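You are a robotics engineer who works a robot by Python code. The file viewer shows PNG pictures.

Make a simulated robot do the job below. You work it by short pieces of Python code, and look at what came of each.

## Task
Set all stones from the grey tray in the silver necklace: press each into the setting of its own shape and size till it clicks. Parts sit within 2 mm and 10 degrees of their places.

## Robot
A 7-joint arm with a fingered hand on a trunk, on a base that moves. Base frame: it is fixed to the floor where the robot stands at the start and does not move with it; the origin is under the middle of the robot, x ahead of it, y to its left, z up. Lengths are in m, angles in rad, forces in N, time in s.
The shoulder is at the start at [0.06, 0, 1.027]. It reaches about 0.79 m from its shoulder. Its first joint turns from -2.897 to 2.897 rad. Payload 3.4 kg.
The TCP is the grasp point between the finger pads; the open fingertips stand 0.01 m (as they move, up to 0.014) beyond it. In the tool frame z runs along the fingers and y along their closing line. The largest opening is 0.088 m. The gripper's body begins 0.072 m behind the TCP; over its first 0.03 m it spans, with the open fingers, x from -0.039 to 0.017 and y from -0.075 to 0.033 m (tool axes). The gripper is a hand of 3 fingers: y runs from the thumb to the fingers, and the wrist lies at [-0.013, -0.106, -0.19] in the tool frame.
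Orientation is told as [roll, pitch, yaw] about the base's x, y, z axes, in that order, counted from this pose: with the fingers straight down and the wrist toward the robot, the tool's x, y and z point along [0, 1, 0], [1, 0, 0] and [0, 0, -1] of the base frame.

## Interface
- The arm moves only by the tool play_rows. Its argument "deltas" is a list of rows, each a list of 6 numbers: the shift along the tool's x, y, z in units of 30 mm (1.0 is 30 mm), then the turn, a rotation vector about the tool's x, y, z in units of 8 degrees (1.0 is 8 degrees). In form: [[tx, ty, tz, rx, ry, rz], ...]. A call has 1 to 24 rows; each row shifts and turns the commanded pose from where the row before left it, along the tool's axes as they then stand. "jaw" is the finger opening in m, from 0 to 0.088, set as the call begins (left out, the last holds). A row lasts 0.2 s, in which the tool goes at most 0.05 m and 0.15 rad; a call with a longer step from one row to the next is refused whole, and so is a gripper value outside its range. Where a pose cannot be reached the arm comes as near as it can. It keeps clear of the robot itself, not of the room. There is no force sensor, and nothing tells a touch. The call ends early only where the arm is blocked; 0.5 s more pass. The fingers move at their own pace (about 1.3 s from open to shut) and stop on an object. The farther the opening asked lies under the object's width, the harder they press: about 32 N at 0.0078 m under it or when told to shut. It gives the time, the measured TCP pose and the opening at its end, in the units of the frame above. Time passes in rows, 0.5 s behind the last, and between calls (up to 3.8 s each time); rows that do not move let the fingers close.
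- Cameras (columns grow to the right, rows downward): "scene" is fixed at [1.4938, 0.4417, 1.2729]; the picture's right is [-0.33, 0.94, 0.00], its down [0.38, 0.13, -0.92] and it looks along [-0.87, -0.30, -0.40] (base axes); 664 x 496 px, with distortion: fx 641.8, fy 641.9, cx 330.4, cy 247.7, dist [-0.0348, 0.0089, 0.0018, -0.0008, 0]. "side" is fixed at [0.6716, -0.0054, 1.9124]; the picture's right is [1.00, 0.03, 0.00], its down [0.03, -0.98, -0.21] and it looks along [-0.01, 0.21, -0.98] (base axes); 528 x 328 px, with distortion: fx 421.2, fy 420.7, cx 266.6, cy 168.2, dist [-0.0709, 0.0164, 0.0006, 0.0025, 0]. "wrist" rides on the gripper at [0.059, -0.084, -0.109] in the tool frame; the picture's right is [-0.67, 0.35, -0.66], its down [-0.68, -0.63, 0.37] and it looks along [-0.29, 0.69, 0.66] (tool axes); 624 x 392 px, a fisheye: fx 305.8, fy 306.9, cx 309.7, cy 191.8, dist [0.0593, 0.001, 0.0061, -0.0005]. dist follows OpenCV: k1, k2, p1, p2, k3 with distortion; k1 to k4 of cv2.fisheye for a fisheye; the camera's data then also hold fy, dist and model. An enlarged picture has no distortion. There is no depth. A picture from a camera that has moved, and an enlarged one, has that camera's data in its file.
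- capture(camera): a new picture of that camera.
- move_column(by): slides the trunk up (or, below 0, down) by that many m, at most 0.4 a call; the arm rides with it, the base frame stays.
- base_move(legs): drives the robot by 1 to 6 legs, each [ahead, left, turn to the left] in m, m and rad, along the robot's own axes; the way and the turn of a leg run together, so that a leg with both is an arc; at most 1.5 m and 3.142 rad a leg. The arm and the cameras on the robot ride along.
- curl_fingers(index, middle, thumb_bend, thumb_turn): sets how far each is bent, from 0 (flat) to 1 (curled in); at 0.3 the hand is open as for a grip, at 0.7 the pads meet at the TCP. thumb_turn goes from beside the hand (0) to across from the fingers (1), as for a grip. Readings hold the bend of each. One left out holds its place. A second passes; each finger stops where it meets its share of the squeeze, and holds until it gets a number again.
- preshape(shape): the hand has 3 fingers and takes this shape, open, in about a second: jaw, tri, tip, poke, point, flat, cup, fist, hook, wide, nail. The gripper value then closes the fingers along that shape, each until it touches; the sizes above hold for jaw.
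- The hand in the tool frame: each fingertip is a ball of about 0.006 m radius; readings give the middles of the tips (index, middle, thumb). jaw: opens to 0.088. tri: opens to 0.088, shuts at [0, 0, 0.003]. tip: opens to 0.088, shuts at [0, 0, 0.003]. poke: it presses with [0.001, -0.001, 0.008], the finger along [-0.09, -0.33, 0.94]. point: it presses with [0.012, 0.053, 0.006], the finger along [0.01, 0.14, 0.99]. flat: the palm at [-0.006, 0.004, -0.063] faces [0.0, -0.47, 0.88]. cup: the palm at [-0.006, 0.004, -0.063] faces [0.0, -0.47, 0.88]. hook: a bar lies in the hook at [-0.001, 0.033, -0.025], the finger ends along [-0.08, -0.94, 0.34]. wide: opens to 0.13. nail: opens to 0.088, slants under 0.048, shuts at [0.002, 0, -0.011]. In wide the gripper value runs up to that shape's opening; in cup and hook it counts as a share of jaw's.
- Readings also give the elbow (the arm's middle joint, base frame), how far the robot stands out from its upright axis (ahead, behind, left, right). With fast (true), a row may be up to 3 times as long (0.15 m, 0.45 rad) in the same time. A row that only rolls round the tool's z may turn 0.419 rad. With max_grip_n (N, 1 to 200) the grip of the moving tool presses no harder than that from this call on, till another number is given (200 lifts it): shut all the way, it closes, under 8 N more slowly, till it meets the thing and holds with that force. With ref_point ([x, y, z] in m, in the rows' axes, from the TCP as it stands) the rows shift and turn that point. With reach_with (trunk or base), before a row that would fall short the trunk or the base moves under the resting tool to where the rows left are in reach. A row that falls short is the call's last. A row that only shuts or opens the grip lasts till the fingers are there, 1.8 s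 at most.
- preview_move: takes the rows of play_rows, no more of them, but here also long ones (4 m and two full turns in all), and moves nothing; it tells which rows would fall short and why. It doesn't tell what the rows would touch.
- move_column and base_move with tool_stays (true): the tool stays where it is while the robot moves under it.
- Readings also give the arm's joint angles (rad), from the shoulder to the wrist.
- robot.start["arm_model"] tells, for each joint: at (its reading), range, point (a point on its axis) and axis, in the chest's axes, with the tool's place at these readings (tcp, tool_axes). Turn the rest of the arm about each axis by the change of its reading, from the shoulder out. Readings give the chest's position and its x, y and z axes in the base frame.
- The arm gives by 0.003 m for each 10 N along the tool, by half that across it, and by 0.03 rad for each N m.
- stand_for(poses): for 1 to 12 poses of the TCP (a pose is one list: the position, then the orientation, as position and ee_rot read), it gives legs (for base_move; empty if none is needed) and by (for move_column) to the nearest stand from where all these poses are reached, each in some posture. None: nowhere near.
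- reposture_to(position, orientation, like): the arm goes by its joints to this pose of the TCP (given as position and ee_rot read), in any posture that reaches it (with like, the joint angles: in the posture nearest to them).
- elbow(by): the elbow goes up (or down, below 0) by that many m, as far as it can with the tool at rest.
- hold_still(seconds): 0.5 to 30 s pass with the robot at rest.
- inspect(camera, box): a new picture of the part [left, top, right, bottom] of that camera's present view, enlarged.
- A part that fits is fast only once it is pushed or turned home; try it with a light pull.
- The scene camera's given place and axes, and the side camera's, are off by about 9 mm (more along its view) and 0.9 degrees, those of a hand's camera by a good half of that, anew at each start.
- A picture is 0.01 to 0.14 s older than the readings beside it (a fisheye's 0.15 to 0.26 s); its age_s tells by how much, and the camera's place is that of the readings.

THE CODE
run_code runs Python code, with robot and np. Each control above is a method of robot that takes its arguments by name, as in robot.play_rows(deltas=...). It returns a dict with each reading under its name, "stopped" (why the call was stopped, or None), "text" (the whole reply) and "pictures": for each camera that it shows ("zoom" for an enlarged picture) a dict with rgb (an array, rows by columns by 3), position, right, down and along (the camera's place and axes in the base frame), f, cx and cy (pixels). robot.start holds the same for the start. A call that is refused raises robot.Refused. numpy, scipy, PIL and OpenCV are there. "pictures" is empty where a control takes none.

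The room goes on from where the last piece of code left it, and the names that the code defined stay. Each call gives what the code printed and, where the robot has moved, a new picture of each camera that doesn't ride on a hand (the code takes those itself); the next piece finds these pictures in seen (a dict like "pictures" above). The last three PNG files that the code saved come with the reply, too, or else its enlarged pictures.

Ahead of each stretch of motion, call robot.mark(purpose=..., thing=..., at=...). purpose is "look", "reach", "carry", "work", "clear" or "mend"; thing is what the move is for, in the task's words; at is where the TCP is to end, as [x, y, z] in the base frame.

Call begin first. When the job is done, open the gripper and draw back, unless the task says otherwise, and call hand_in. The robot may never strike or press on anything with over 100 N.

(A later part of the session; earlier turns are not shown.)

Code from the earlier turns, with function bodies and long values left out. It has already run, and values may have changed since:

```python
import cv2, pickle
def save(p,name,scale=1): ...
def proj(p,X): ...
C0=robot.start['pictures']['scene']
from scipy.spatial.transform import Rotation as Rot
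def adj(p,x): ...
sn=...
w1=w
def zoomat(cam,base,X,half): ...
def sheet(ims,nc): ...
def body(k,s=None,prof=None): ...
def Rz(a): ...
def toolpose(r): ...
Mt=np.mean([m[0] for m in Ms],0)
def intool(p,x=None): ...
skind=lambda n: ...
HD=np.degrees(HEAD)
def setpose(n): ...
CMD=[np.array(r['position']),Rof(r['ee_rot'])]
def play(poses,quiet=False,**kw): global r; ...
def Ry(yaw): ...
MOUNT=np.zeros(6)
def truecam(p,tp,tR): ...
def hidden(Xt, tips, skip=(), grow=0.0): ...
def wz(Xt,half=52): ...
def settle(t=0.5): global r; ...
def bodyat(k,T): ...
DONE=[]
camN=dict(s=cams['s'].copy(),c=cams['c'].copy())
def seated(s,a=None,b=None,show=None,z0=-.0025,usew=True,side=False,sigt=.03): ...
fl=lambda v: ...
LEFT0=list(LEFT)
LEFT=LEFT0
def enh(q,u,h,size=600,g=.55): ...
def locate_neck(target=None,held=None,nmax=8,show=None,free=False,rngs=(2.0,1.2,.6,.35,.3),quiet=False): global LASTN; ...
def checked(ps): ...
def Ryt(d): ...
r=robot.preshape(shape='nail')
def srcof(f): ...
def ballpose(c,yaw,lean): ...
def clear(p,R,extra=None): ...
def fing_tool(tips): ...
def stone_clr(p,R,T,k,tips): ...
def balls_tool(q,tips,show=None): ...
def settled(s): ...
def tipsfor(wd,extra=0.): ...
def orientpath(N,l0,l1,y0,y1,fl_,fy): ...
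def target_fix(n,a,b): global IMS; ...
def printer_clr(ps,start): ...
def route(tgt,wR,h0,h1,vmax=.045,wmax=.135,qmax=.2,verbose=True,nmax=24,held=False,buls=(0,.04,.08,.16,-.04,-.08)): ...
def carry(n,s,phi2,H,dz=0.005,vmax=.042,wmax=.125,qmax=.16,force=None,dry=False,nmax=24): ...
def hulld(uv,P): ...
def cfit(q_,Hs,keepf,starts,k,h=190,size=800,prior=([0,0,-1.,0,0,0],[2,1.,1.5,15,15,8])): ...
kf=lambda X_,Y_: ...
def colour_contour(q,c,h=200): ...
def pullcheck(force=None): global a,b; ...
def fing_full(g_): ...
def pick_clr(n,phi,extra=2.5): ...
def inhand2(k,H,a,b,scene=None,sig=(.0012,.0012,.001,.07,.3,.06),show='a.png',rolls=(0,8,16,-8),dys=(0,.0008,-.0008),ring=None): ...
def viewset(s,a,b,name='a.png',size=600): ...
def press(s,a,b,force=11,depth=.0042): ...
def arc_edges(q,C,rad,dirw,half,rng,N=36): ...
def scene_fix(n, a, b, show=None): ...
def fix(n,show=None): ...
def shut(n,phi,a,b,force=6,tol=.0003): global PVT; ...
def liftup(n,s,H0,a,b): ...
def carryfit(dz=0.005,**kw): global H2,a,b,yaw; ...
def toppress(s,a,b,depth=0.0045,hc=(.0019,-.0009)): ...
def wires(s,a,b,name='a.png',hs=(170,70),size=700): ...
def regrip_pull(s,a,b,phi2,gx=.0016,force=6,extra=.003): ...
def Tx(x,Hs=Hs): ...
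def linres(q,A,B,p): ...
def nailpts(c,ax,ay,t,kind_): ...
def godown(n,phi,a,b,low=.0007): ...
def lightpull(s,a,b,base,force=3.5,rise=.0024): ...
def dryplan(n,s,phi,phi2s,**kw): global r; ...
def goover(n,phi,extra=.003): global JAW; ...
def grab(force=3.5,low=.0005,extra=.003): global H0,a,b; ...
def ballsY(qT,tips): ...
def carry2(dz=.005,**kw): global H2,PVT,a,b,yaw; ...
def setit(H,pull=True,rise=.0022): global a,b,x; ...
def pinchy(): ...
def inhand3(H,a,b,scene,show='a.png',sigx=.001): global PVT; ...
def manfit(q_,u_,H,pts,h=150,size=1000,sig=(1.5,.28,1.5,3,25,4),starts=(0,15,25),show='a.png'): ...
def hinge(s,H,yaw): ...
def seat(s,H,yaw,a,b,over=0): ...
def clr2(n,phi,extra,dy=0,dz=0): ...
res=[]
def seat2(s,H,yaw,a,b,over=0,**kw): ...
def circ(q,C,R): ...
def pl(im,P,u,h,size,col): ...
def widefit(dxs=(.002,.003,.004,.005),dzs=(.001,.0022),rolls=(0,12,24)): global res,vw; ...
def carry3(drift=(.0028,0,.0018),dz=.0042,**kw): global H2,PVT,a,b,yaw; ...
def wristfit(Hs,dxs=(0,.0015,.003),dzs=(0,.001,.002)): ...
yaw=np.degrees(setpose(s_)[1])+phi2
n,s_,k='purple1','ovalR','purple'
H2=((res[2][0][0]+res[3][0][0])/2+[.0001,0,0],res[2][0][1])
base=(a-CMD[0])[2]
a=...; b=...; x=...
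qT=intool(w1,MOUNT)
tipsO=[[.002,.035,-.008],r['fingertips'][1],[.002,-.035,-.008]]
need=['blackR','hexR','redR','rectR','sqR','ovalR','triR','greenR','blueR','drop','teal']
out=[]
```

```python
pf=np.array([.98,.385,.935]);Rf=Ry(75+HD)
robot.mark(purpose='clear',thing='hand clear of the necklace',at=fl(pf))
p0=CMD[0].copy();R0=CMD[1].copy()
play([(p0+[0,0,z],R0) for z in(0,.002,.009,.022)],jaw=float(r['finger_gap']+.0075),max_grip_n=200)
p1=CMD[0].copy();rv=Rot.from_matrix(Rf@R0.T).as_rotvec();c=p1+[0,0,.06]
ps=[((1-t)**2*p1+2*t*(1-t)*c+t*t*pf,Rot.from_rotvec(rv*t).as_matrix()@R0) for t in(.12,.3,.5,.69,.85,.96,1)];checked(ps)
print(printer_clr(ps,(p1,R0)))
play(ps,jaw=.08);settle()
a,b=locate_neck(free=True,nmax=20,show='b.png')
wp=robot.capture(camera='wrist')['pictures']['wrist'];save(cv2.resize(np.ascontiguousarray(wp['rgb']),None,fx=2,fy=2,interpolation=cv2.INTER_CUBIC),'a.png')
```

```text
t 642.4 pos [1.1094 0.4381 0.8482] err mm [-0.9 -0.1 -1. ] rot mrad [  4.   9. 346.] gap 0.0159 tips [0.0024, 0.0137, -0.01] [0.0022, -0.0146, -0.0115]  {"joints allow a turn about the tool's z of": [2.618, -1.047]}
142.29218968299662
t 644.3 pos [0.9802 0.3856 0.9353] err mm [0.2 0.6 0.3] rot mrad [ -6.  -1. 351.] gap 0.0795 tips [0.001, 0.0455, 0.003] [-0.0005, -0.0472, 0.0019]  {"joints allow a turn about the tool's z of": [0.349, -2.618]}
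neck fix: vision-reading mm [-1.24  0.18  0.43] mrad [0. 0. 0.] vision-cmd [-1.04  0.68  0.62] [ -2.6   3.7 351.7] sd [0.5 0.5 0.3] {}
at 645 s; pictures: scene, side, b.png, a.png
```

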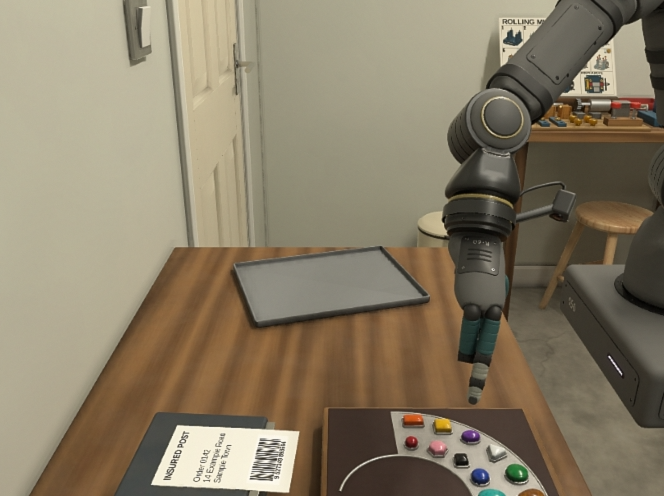

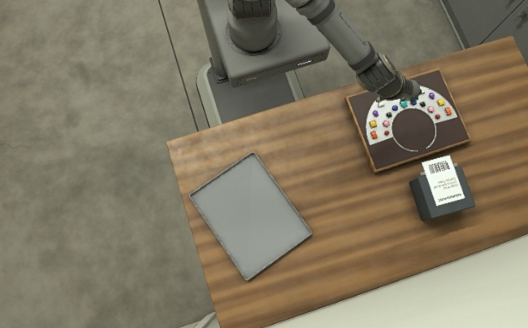

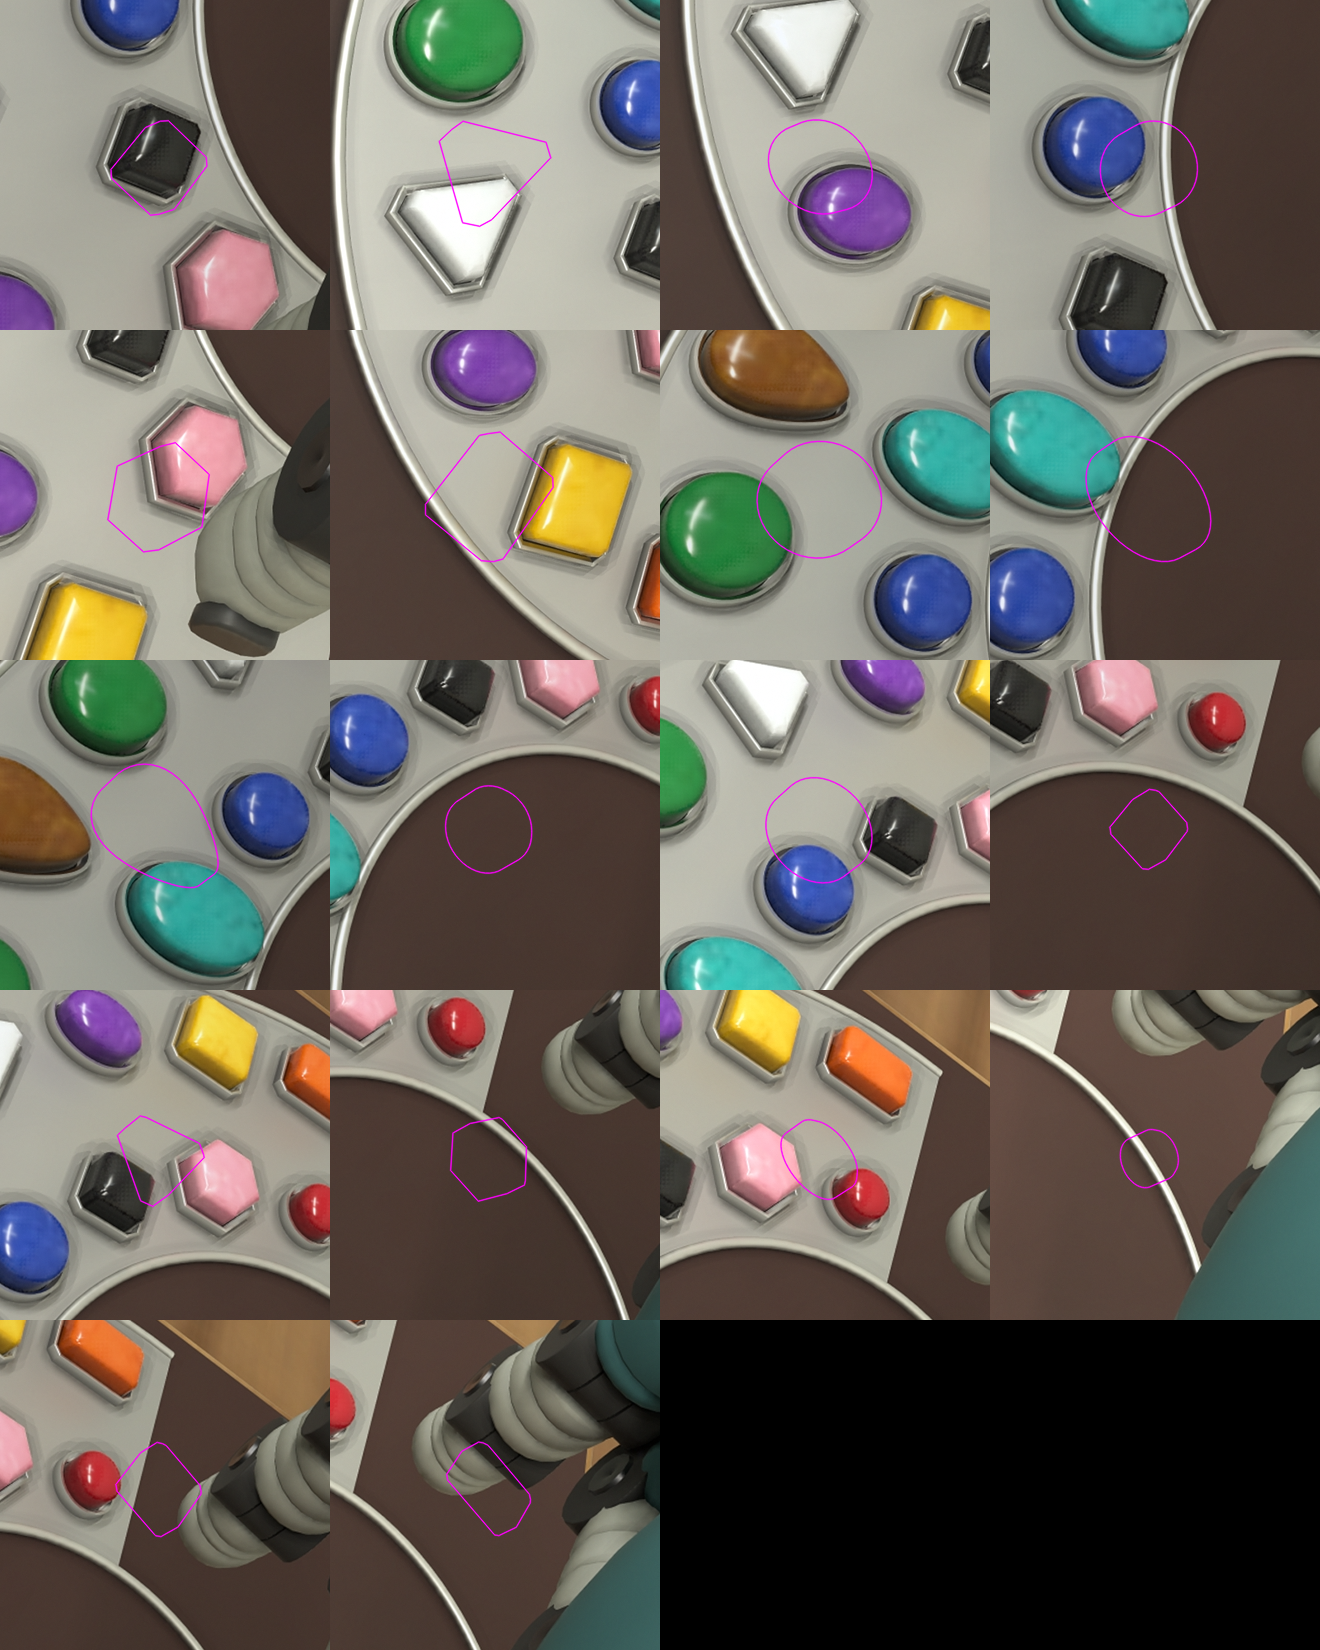

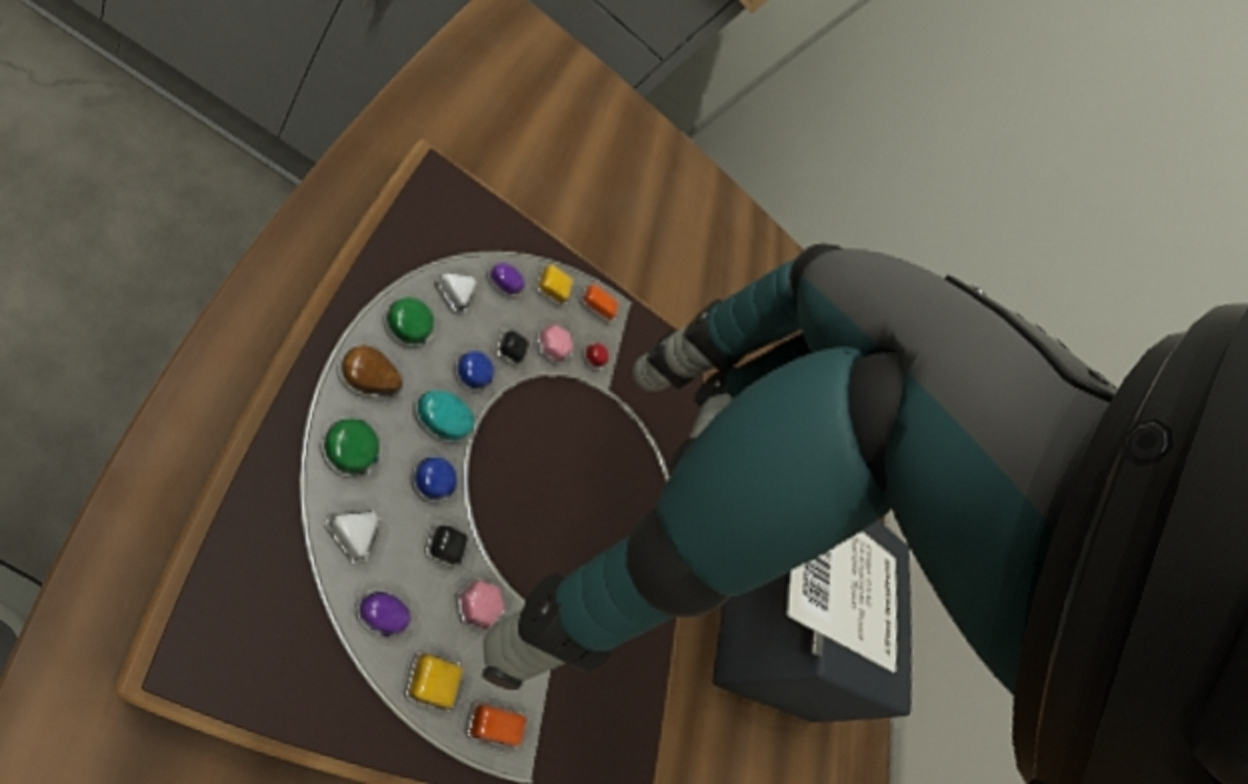

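```python
R0=np.array([[0,1.,0],[1,0,0],[0,0,-1]])
print(np.round(Rot.from_matrix(toolpose(r)[1]@CMD[1].T).as_rotvec()*1000))
a,b=locate_neck(free=True,nmax=20,rngs=(2.5,1.6,1.0,.6,.4,.3))
ims=[];res={}
for s in sn:
    X,a0=setpose(s);Xt=(X+[0,0,.002]-a)@b;hid=hidden((bodyat(skind(s),settled(s))[::6]-a)@b,r['fingertips']).mean()
    q=truecam(wz(Xt),a,b) if hid<.6 else adj(zoomat('scene',adj(C0,camN['c']),X,(55,41)),camN['c'])
    u=proj(q,X+[0,0,.002])[0];h=int(q['f']*.017/np.linalg.norm(X-q['position']));im=enh(q,u,h,380,.9)
    for dz,col in((-.00215,(0,255,0)),(-.001,(255,0,255))):
        pl(im,cv2.convexHull(proj(q,bodyat(skind(s),(X+[0,0,dz],Rz(a0)))[len(body(skind(s)))//4:]).astype(np.float32))[:,0],u,h,380,col)
    cv2.putText(im,s,(5,22),cv2.FONT_HERSHEY_SIMPLEX,.7,(0,0,255),2);ims.append(im)
    try: res[s]=seated(s,a,b,z0=-.0016,usew=hid<.6,sigt=.05)
    except Exception as e: print(s,'ERR',e)
save(sheet(ims[:12],4),'a.png');save(sheet(ims[12:],4),'b.png')
```

```text
[ 2.  4. -0.]
neck fix: vision-reading mm [-0.86 -0.26  0.38] mrad [-0.9  0.7 -0.7] vision-cmd [-0.66  0.24  0.58] [ 0.7  4.9 -0.9] sd [0.23 0.27 0.27] {'blueR': (13, 0.02), 'hexR': (23, 0.01), 'ovalR': (22, 0.04), 'redR': (16, 0.06), 'sqR': (18, 0.05), 'rectR': (21, 0.04)}
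seated rectL mm [ 0.04  0.22 -2.1 ] rot deg [0.  0.1 0.7] [(50, 0.03)]
seated sqL mm [-0.08  0.04 -2.06] rot deg [-0.1 -3.8 -0.1] [(88, 0.07), (43, 0.04)]
seated ovalL mm [-0.14  0.13 -2.27] rot deg [ 2.1 -2.3 -0.7] [(62, 0.04), (38, 0.04)]
seated triL mm [-0.11  0.06 -2.17] rot deg [ 0.3 -1.9 -0.1] [(74, 0.05), (34, 0.03)]
seated greenL mm [-0.14  0.24 -2.19] rot deg [ 0.4 -1.2  0.1] [(77, 0.03), (59, 0.03)]
seated drop mm [ 0.   -0.01 -2.22] rot deg [-2.2  0.6  0.4] [(72, 0.02)]
seated greenR mm [ 0.04  0.17 -2.03] rot deg [-1.  -1.   0.1] [(63, 0.03)]
seated triR mm [ 0.01  0.04 -1.99] rot deg [-0.3  0.1 -0. ] [(53, 0.04)]
seated ovalR mm [ 0.02  0.07 -2.16] rot deg [ 0.4  0.7 -0.2] [(43, 0.01)]
seated sqR mm [-0.06 -0.14 -2.04] rot deg [0.3 1.1 0.3] [(47, 0.05)]
seated rectR mm [-0.08 -0.14 -2.11] rot deg [0.2 0.9 0.2] [(45, 0.05)]
seated redL mm [ 0.02  0.16 -2.09] rot deg [-1.6  0.2  0. ] [(32, 0.03)]
seated hexL mm [-0.06  0.13 -2.19] rot deg [-0.1 -3.5 -0.1] [(55, 0.12), (45, 0.03)]
seated blackL mm [-0.04 -0.07 -2.23] rot deg [ 0.6 -2.3 -0.4] [(48, 0.03), (33, 0.04)]
seated blueL mm [ 0.02  0.1  -2.19] rot deg [ 0.2 -2.2  0. ] [(59, 0.03), (43, 0.12)]
seated teal mm [-0.    0.02 -2.29] rot deg [-0.  -0.1 -0.4] [(74, 0.02)]
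seated blueR mm [ 0.02  0.04 -2.19] rot deg [-0.7 -0.1  0. ] [(54, 0.03)]
seated blackR mm [-0.01 -0.02 -2.2 ] rot deg [0.5 0.5 0.3] [(48, 0.03)]
seated hexR mm [-0.02 -0.02 -2.17] rot deg [ 0.3 -0.2  0.1] [(64, 0.01)]
seated redR mm [-0.05 -0.08 -2.23] rot deg [ 0.8 -0.4  0. ] [(37, 0.03)]
at 645 s; pictures: a.png, b.png
```

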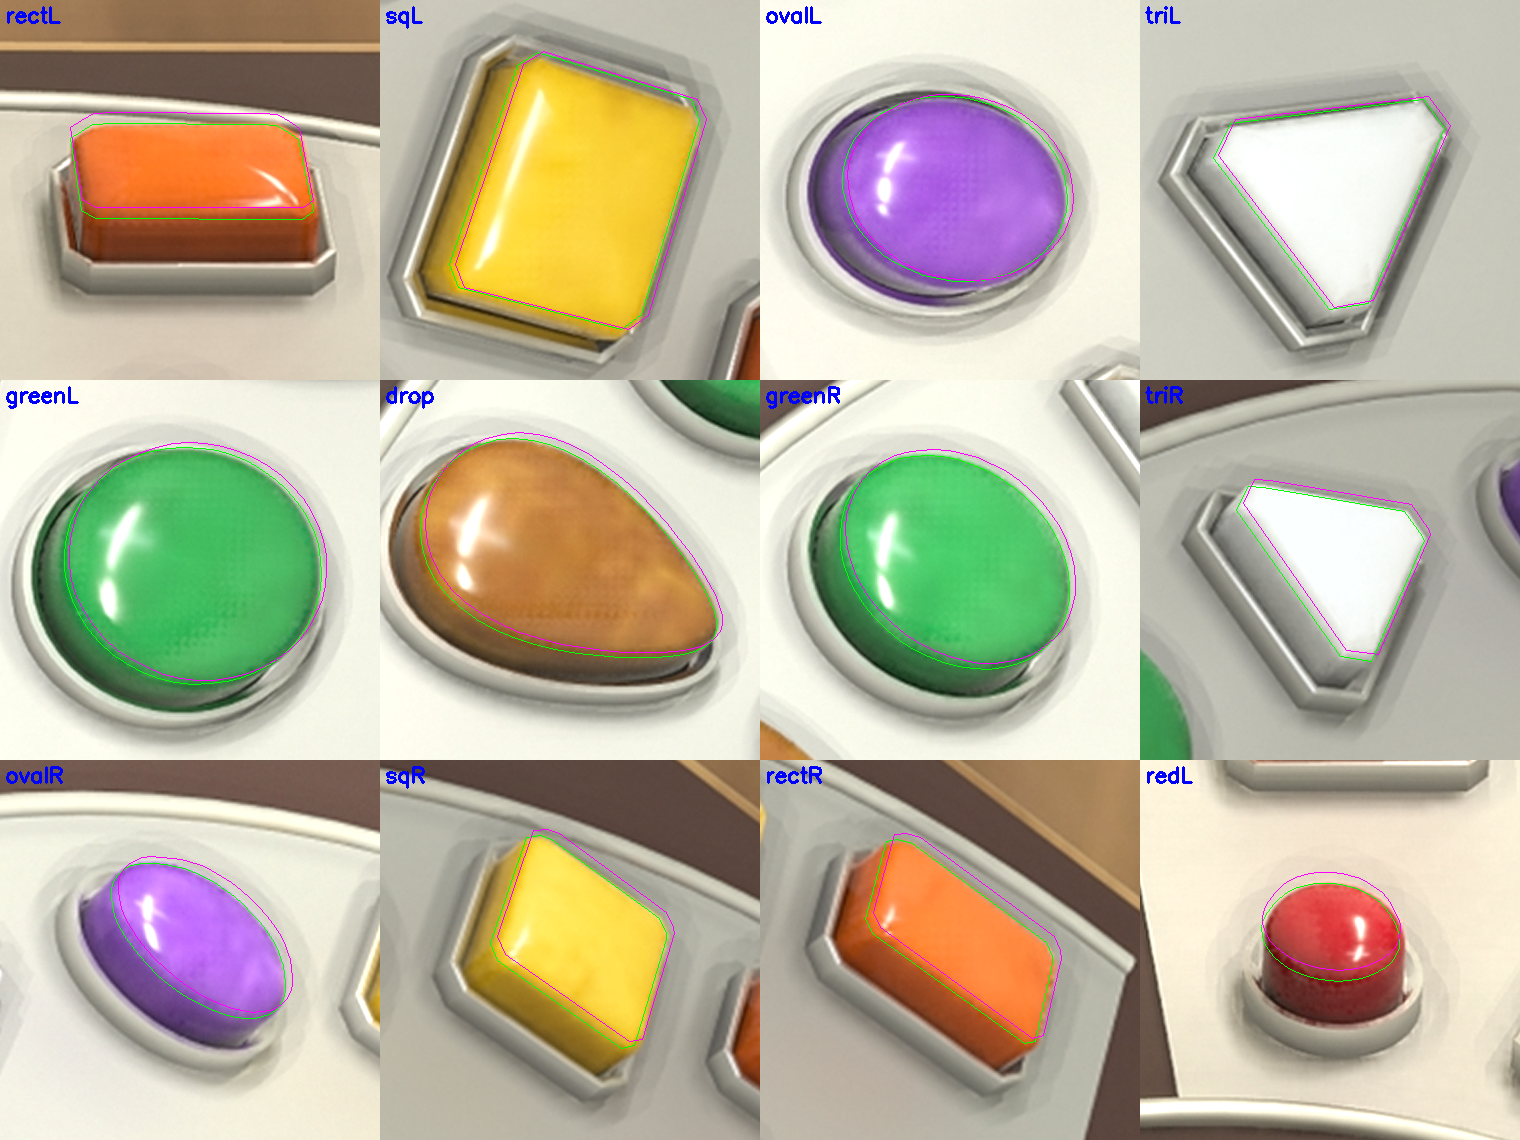

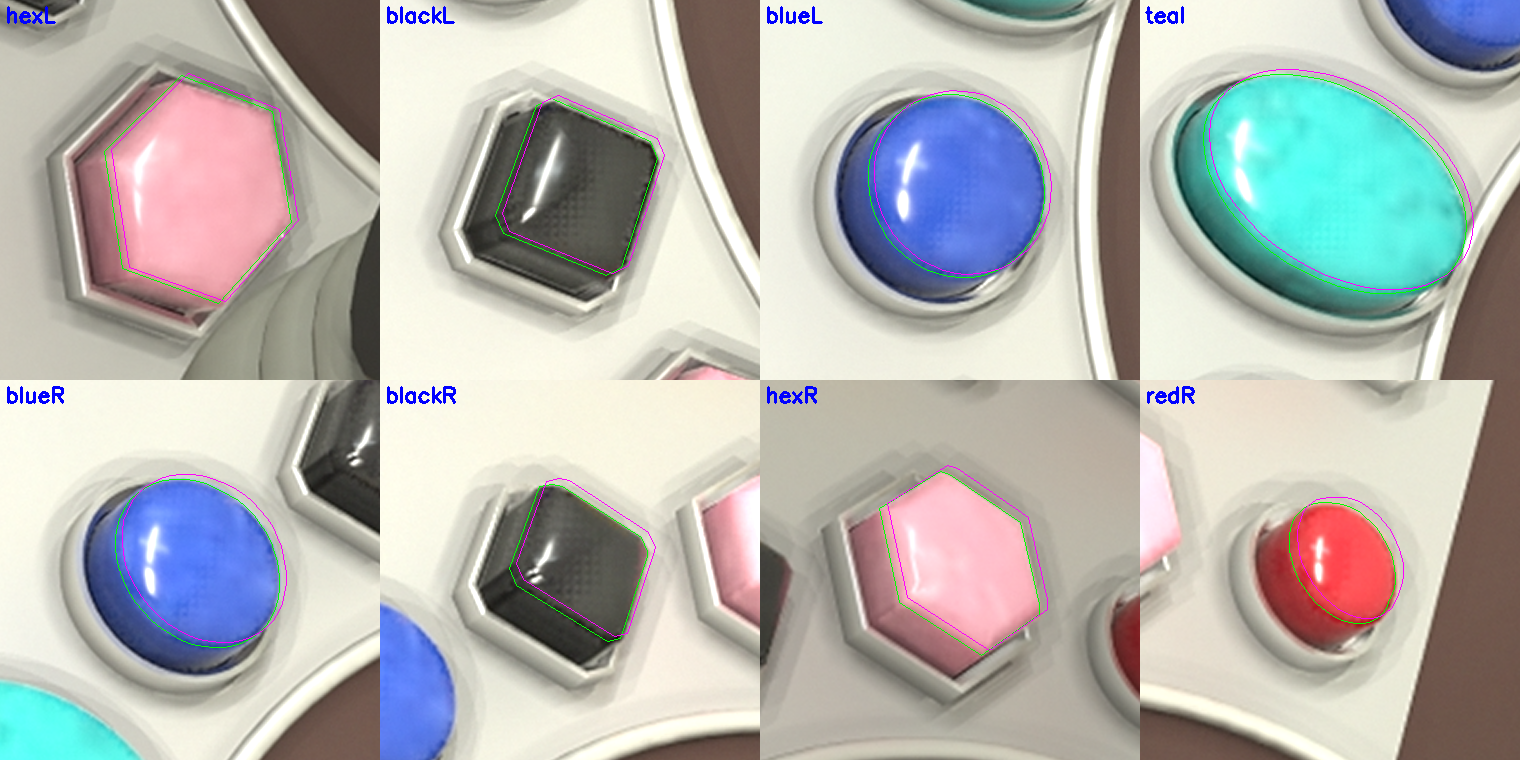

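```python
for s in ['rectL','sqL','ovalL','triL','greenL','redL','hexL','blackL','blueL']: seated(s,None,None,z0=-.0016,sigt=.05)
now=robot.capture(camera='side')['pictures']['side']['rgb'];st=robot.start['pictures']['side']['rgb']
cr=lambda im:cv2.resize(np.ascontiguousarray(im[30:300,160:500]),None,fx=2.6,fy=2.6,interpolation=cv2.INTER_CUBIC)
save(np.hstack([cr(st),cr(now)]),'a.png')
nowc=robot.capture(camera='scene')['pictures']['scene']['rgb'];save(np.hstack([robot.start['pictures']['scene']['rgb'],nowc]),'b.png')
print(len(LEFT0),len(DONE),LEFT,r['finger_gap'],toolpose(r)[0])
```

```text
seated rectL mm [ 0.04  0.22 -2.09] rot deg [-0.  -0.2  0.7] [(50, 0.03)]
seated sqL mm [ 0.03  0.13 -2.09] rot deg [-0.2 -0.1 -0. ] [(48, 0.04)]
seated ovalL mm [ 0.06  0.23 -2.05] rot deg [-1.   0.6  0.2] [(44, 0.03)]
seated triL mm [ 0.03  0.09 -2.04] rot deg [ 0.1 -0.5  0.1] [(33, 0.03)]
seated greenL mm [ 0.08  0.22 -2.06] rot deg [-0.2  0.3 -0. ] [(58, 0.03)]
seated redL mm [ 0.02  0.16 -2.09] rot deg [-1.6  0.2  0. ] [(32, 0.03)]
seated hexL mm [ 0.03  0.17 -2.17] rot deg [-0.9  0.2  0.1] [(46, 0.1)]
seated blackL mm [ 0.03  0.13 -2.12] rot deg [-1.3 -0.5  0.4] [(40, 0.03)]
seated blueL mm [ 0.06  0.21 -2.21] rot deg [-1.2  0.   0. ] [(46, 0.03)]
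0 20 [] 0.0795 [0.9802 0.3855 0.9352]
at 645 s; pictures: a.png, b.png
```

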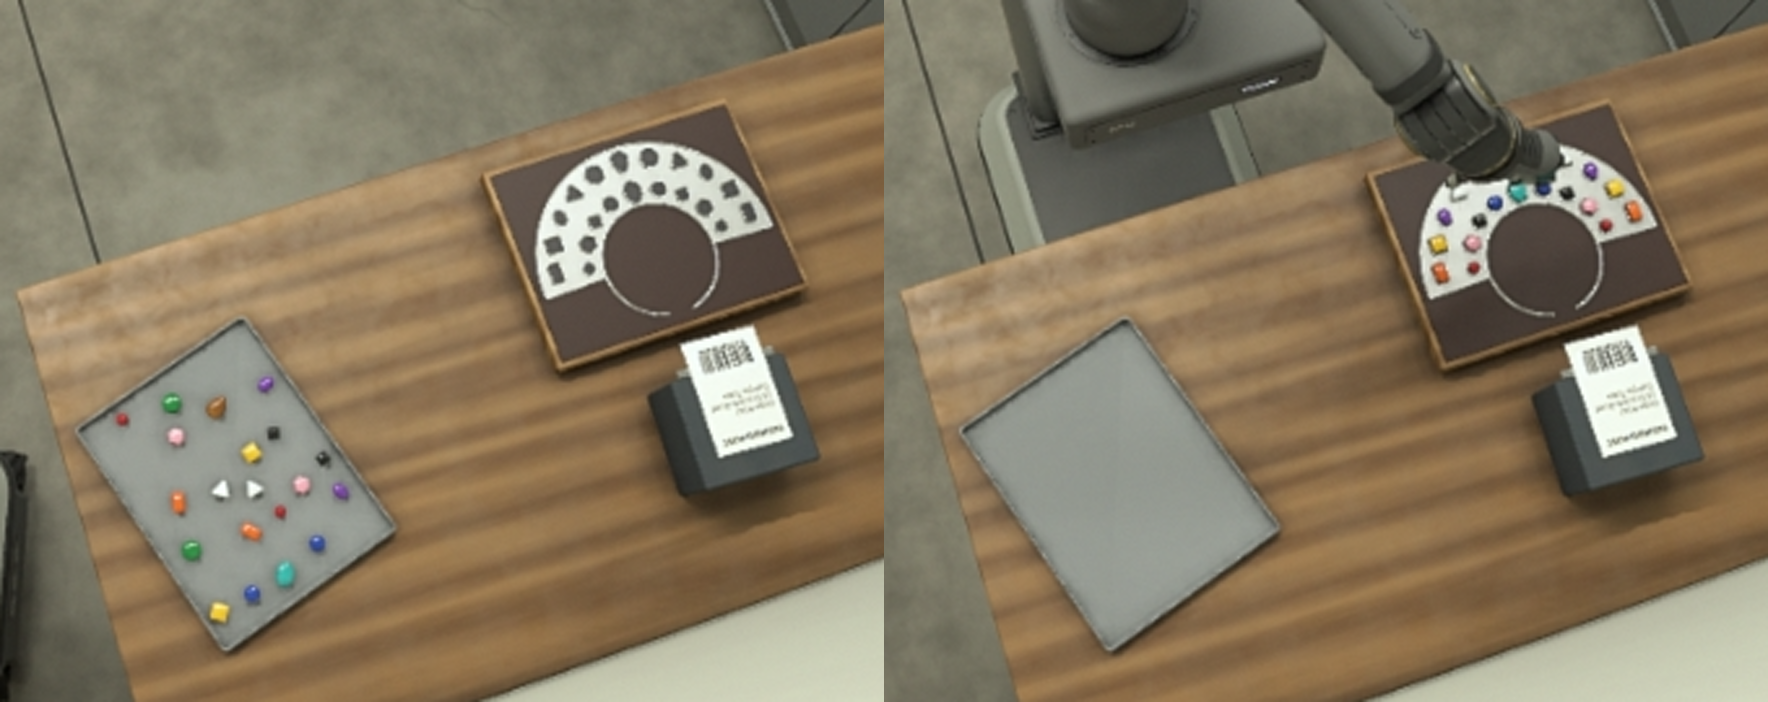

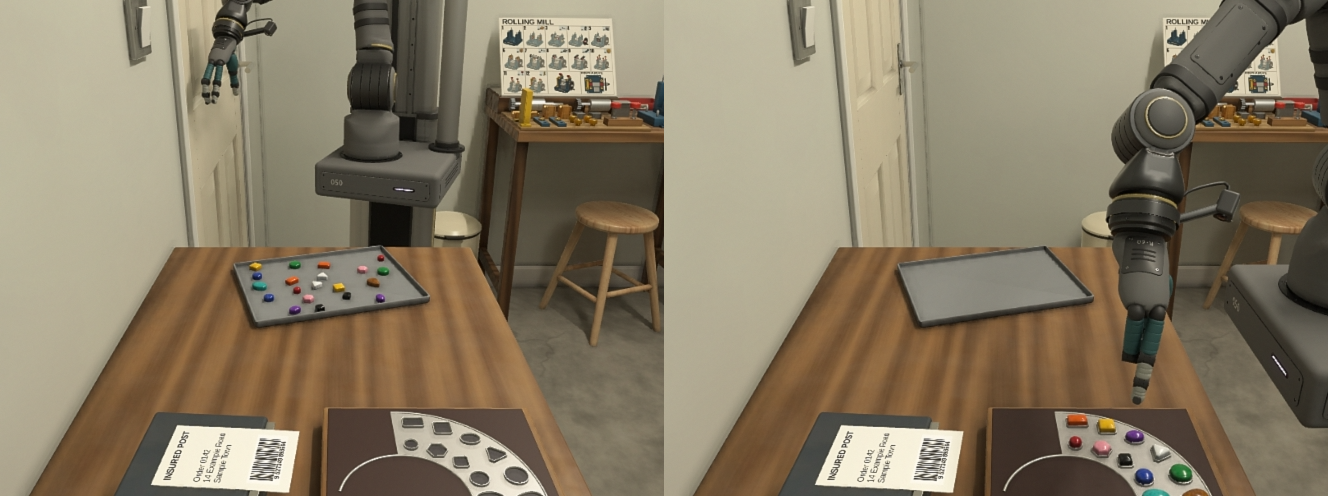

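Request:
hand_in()

```text
Handed in.
```

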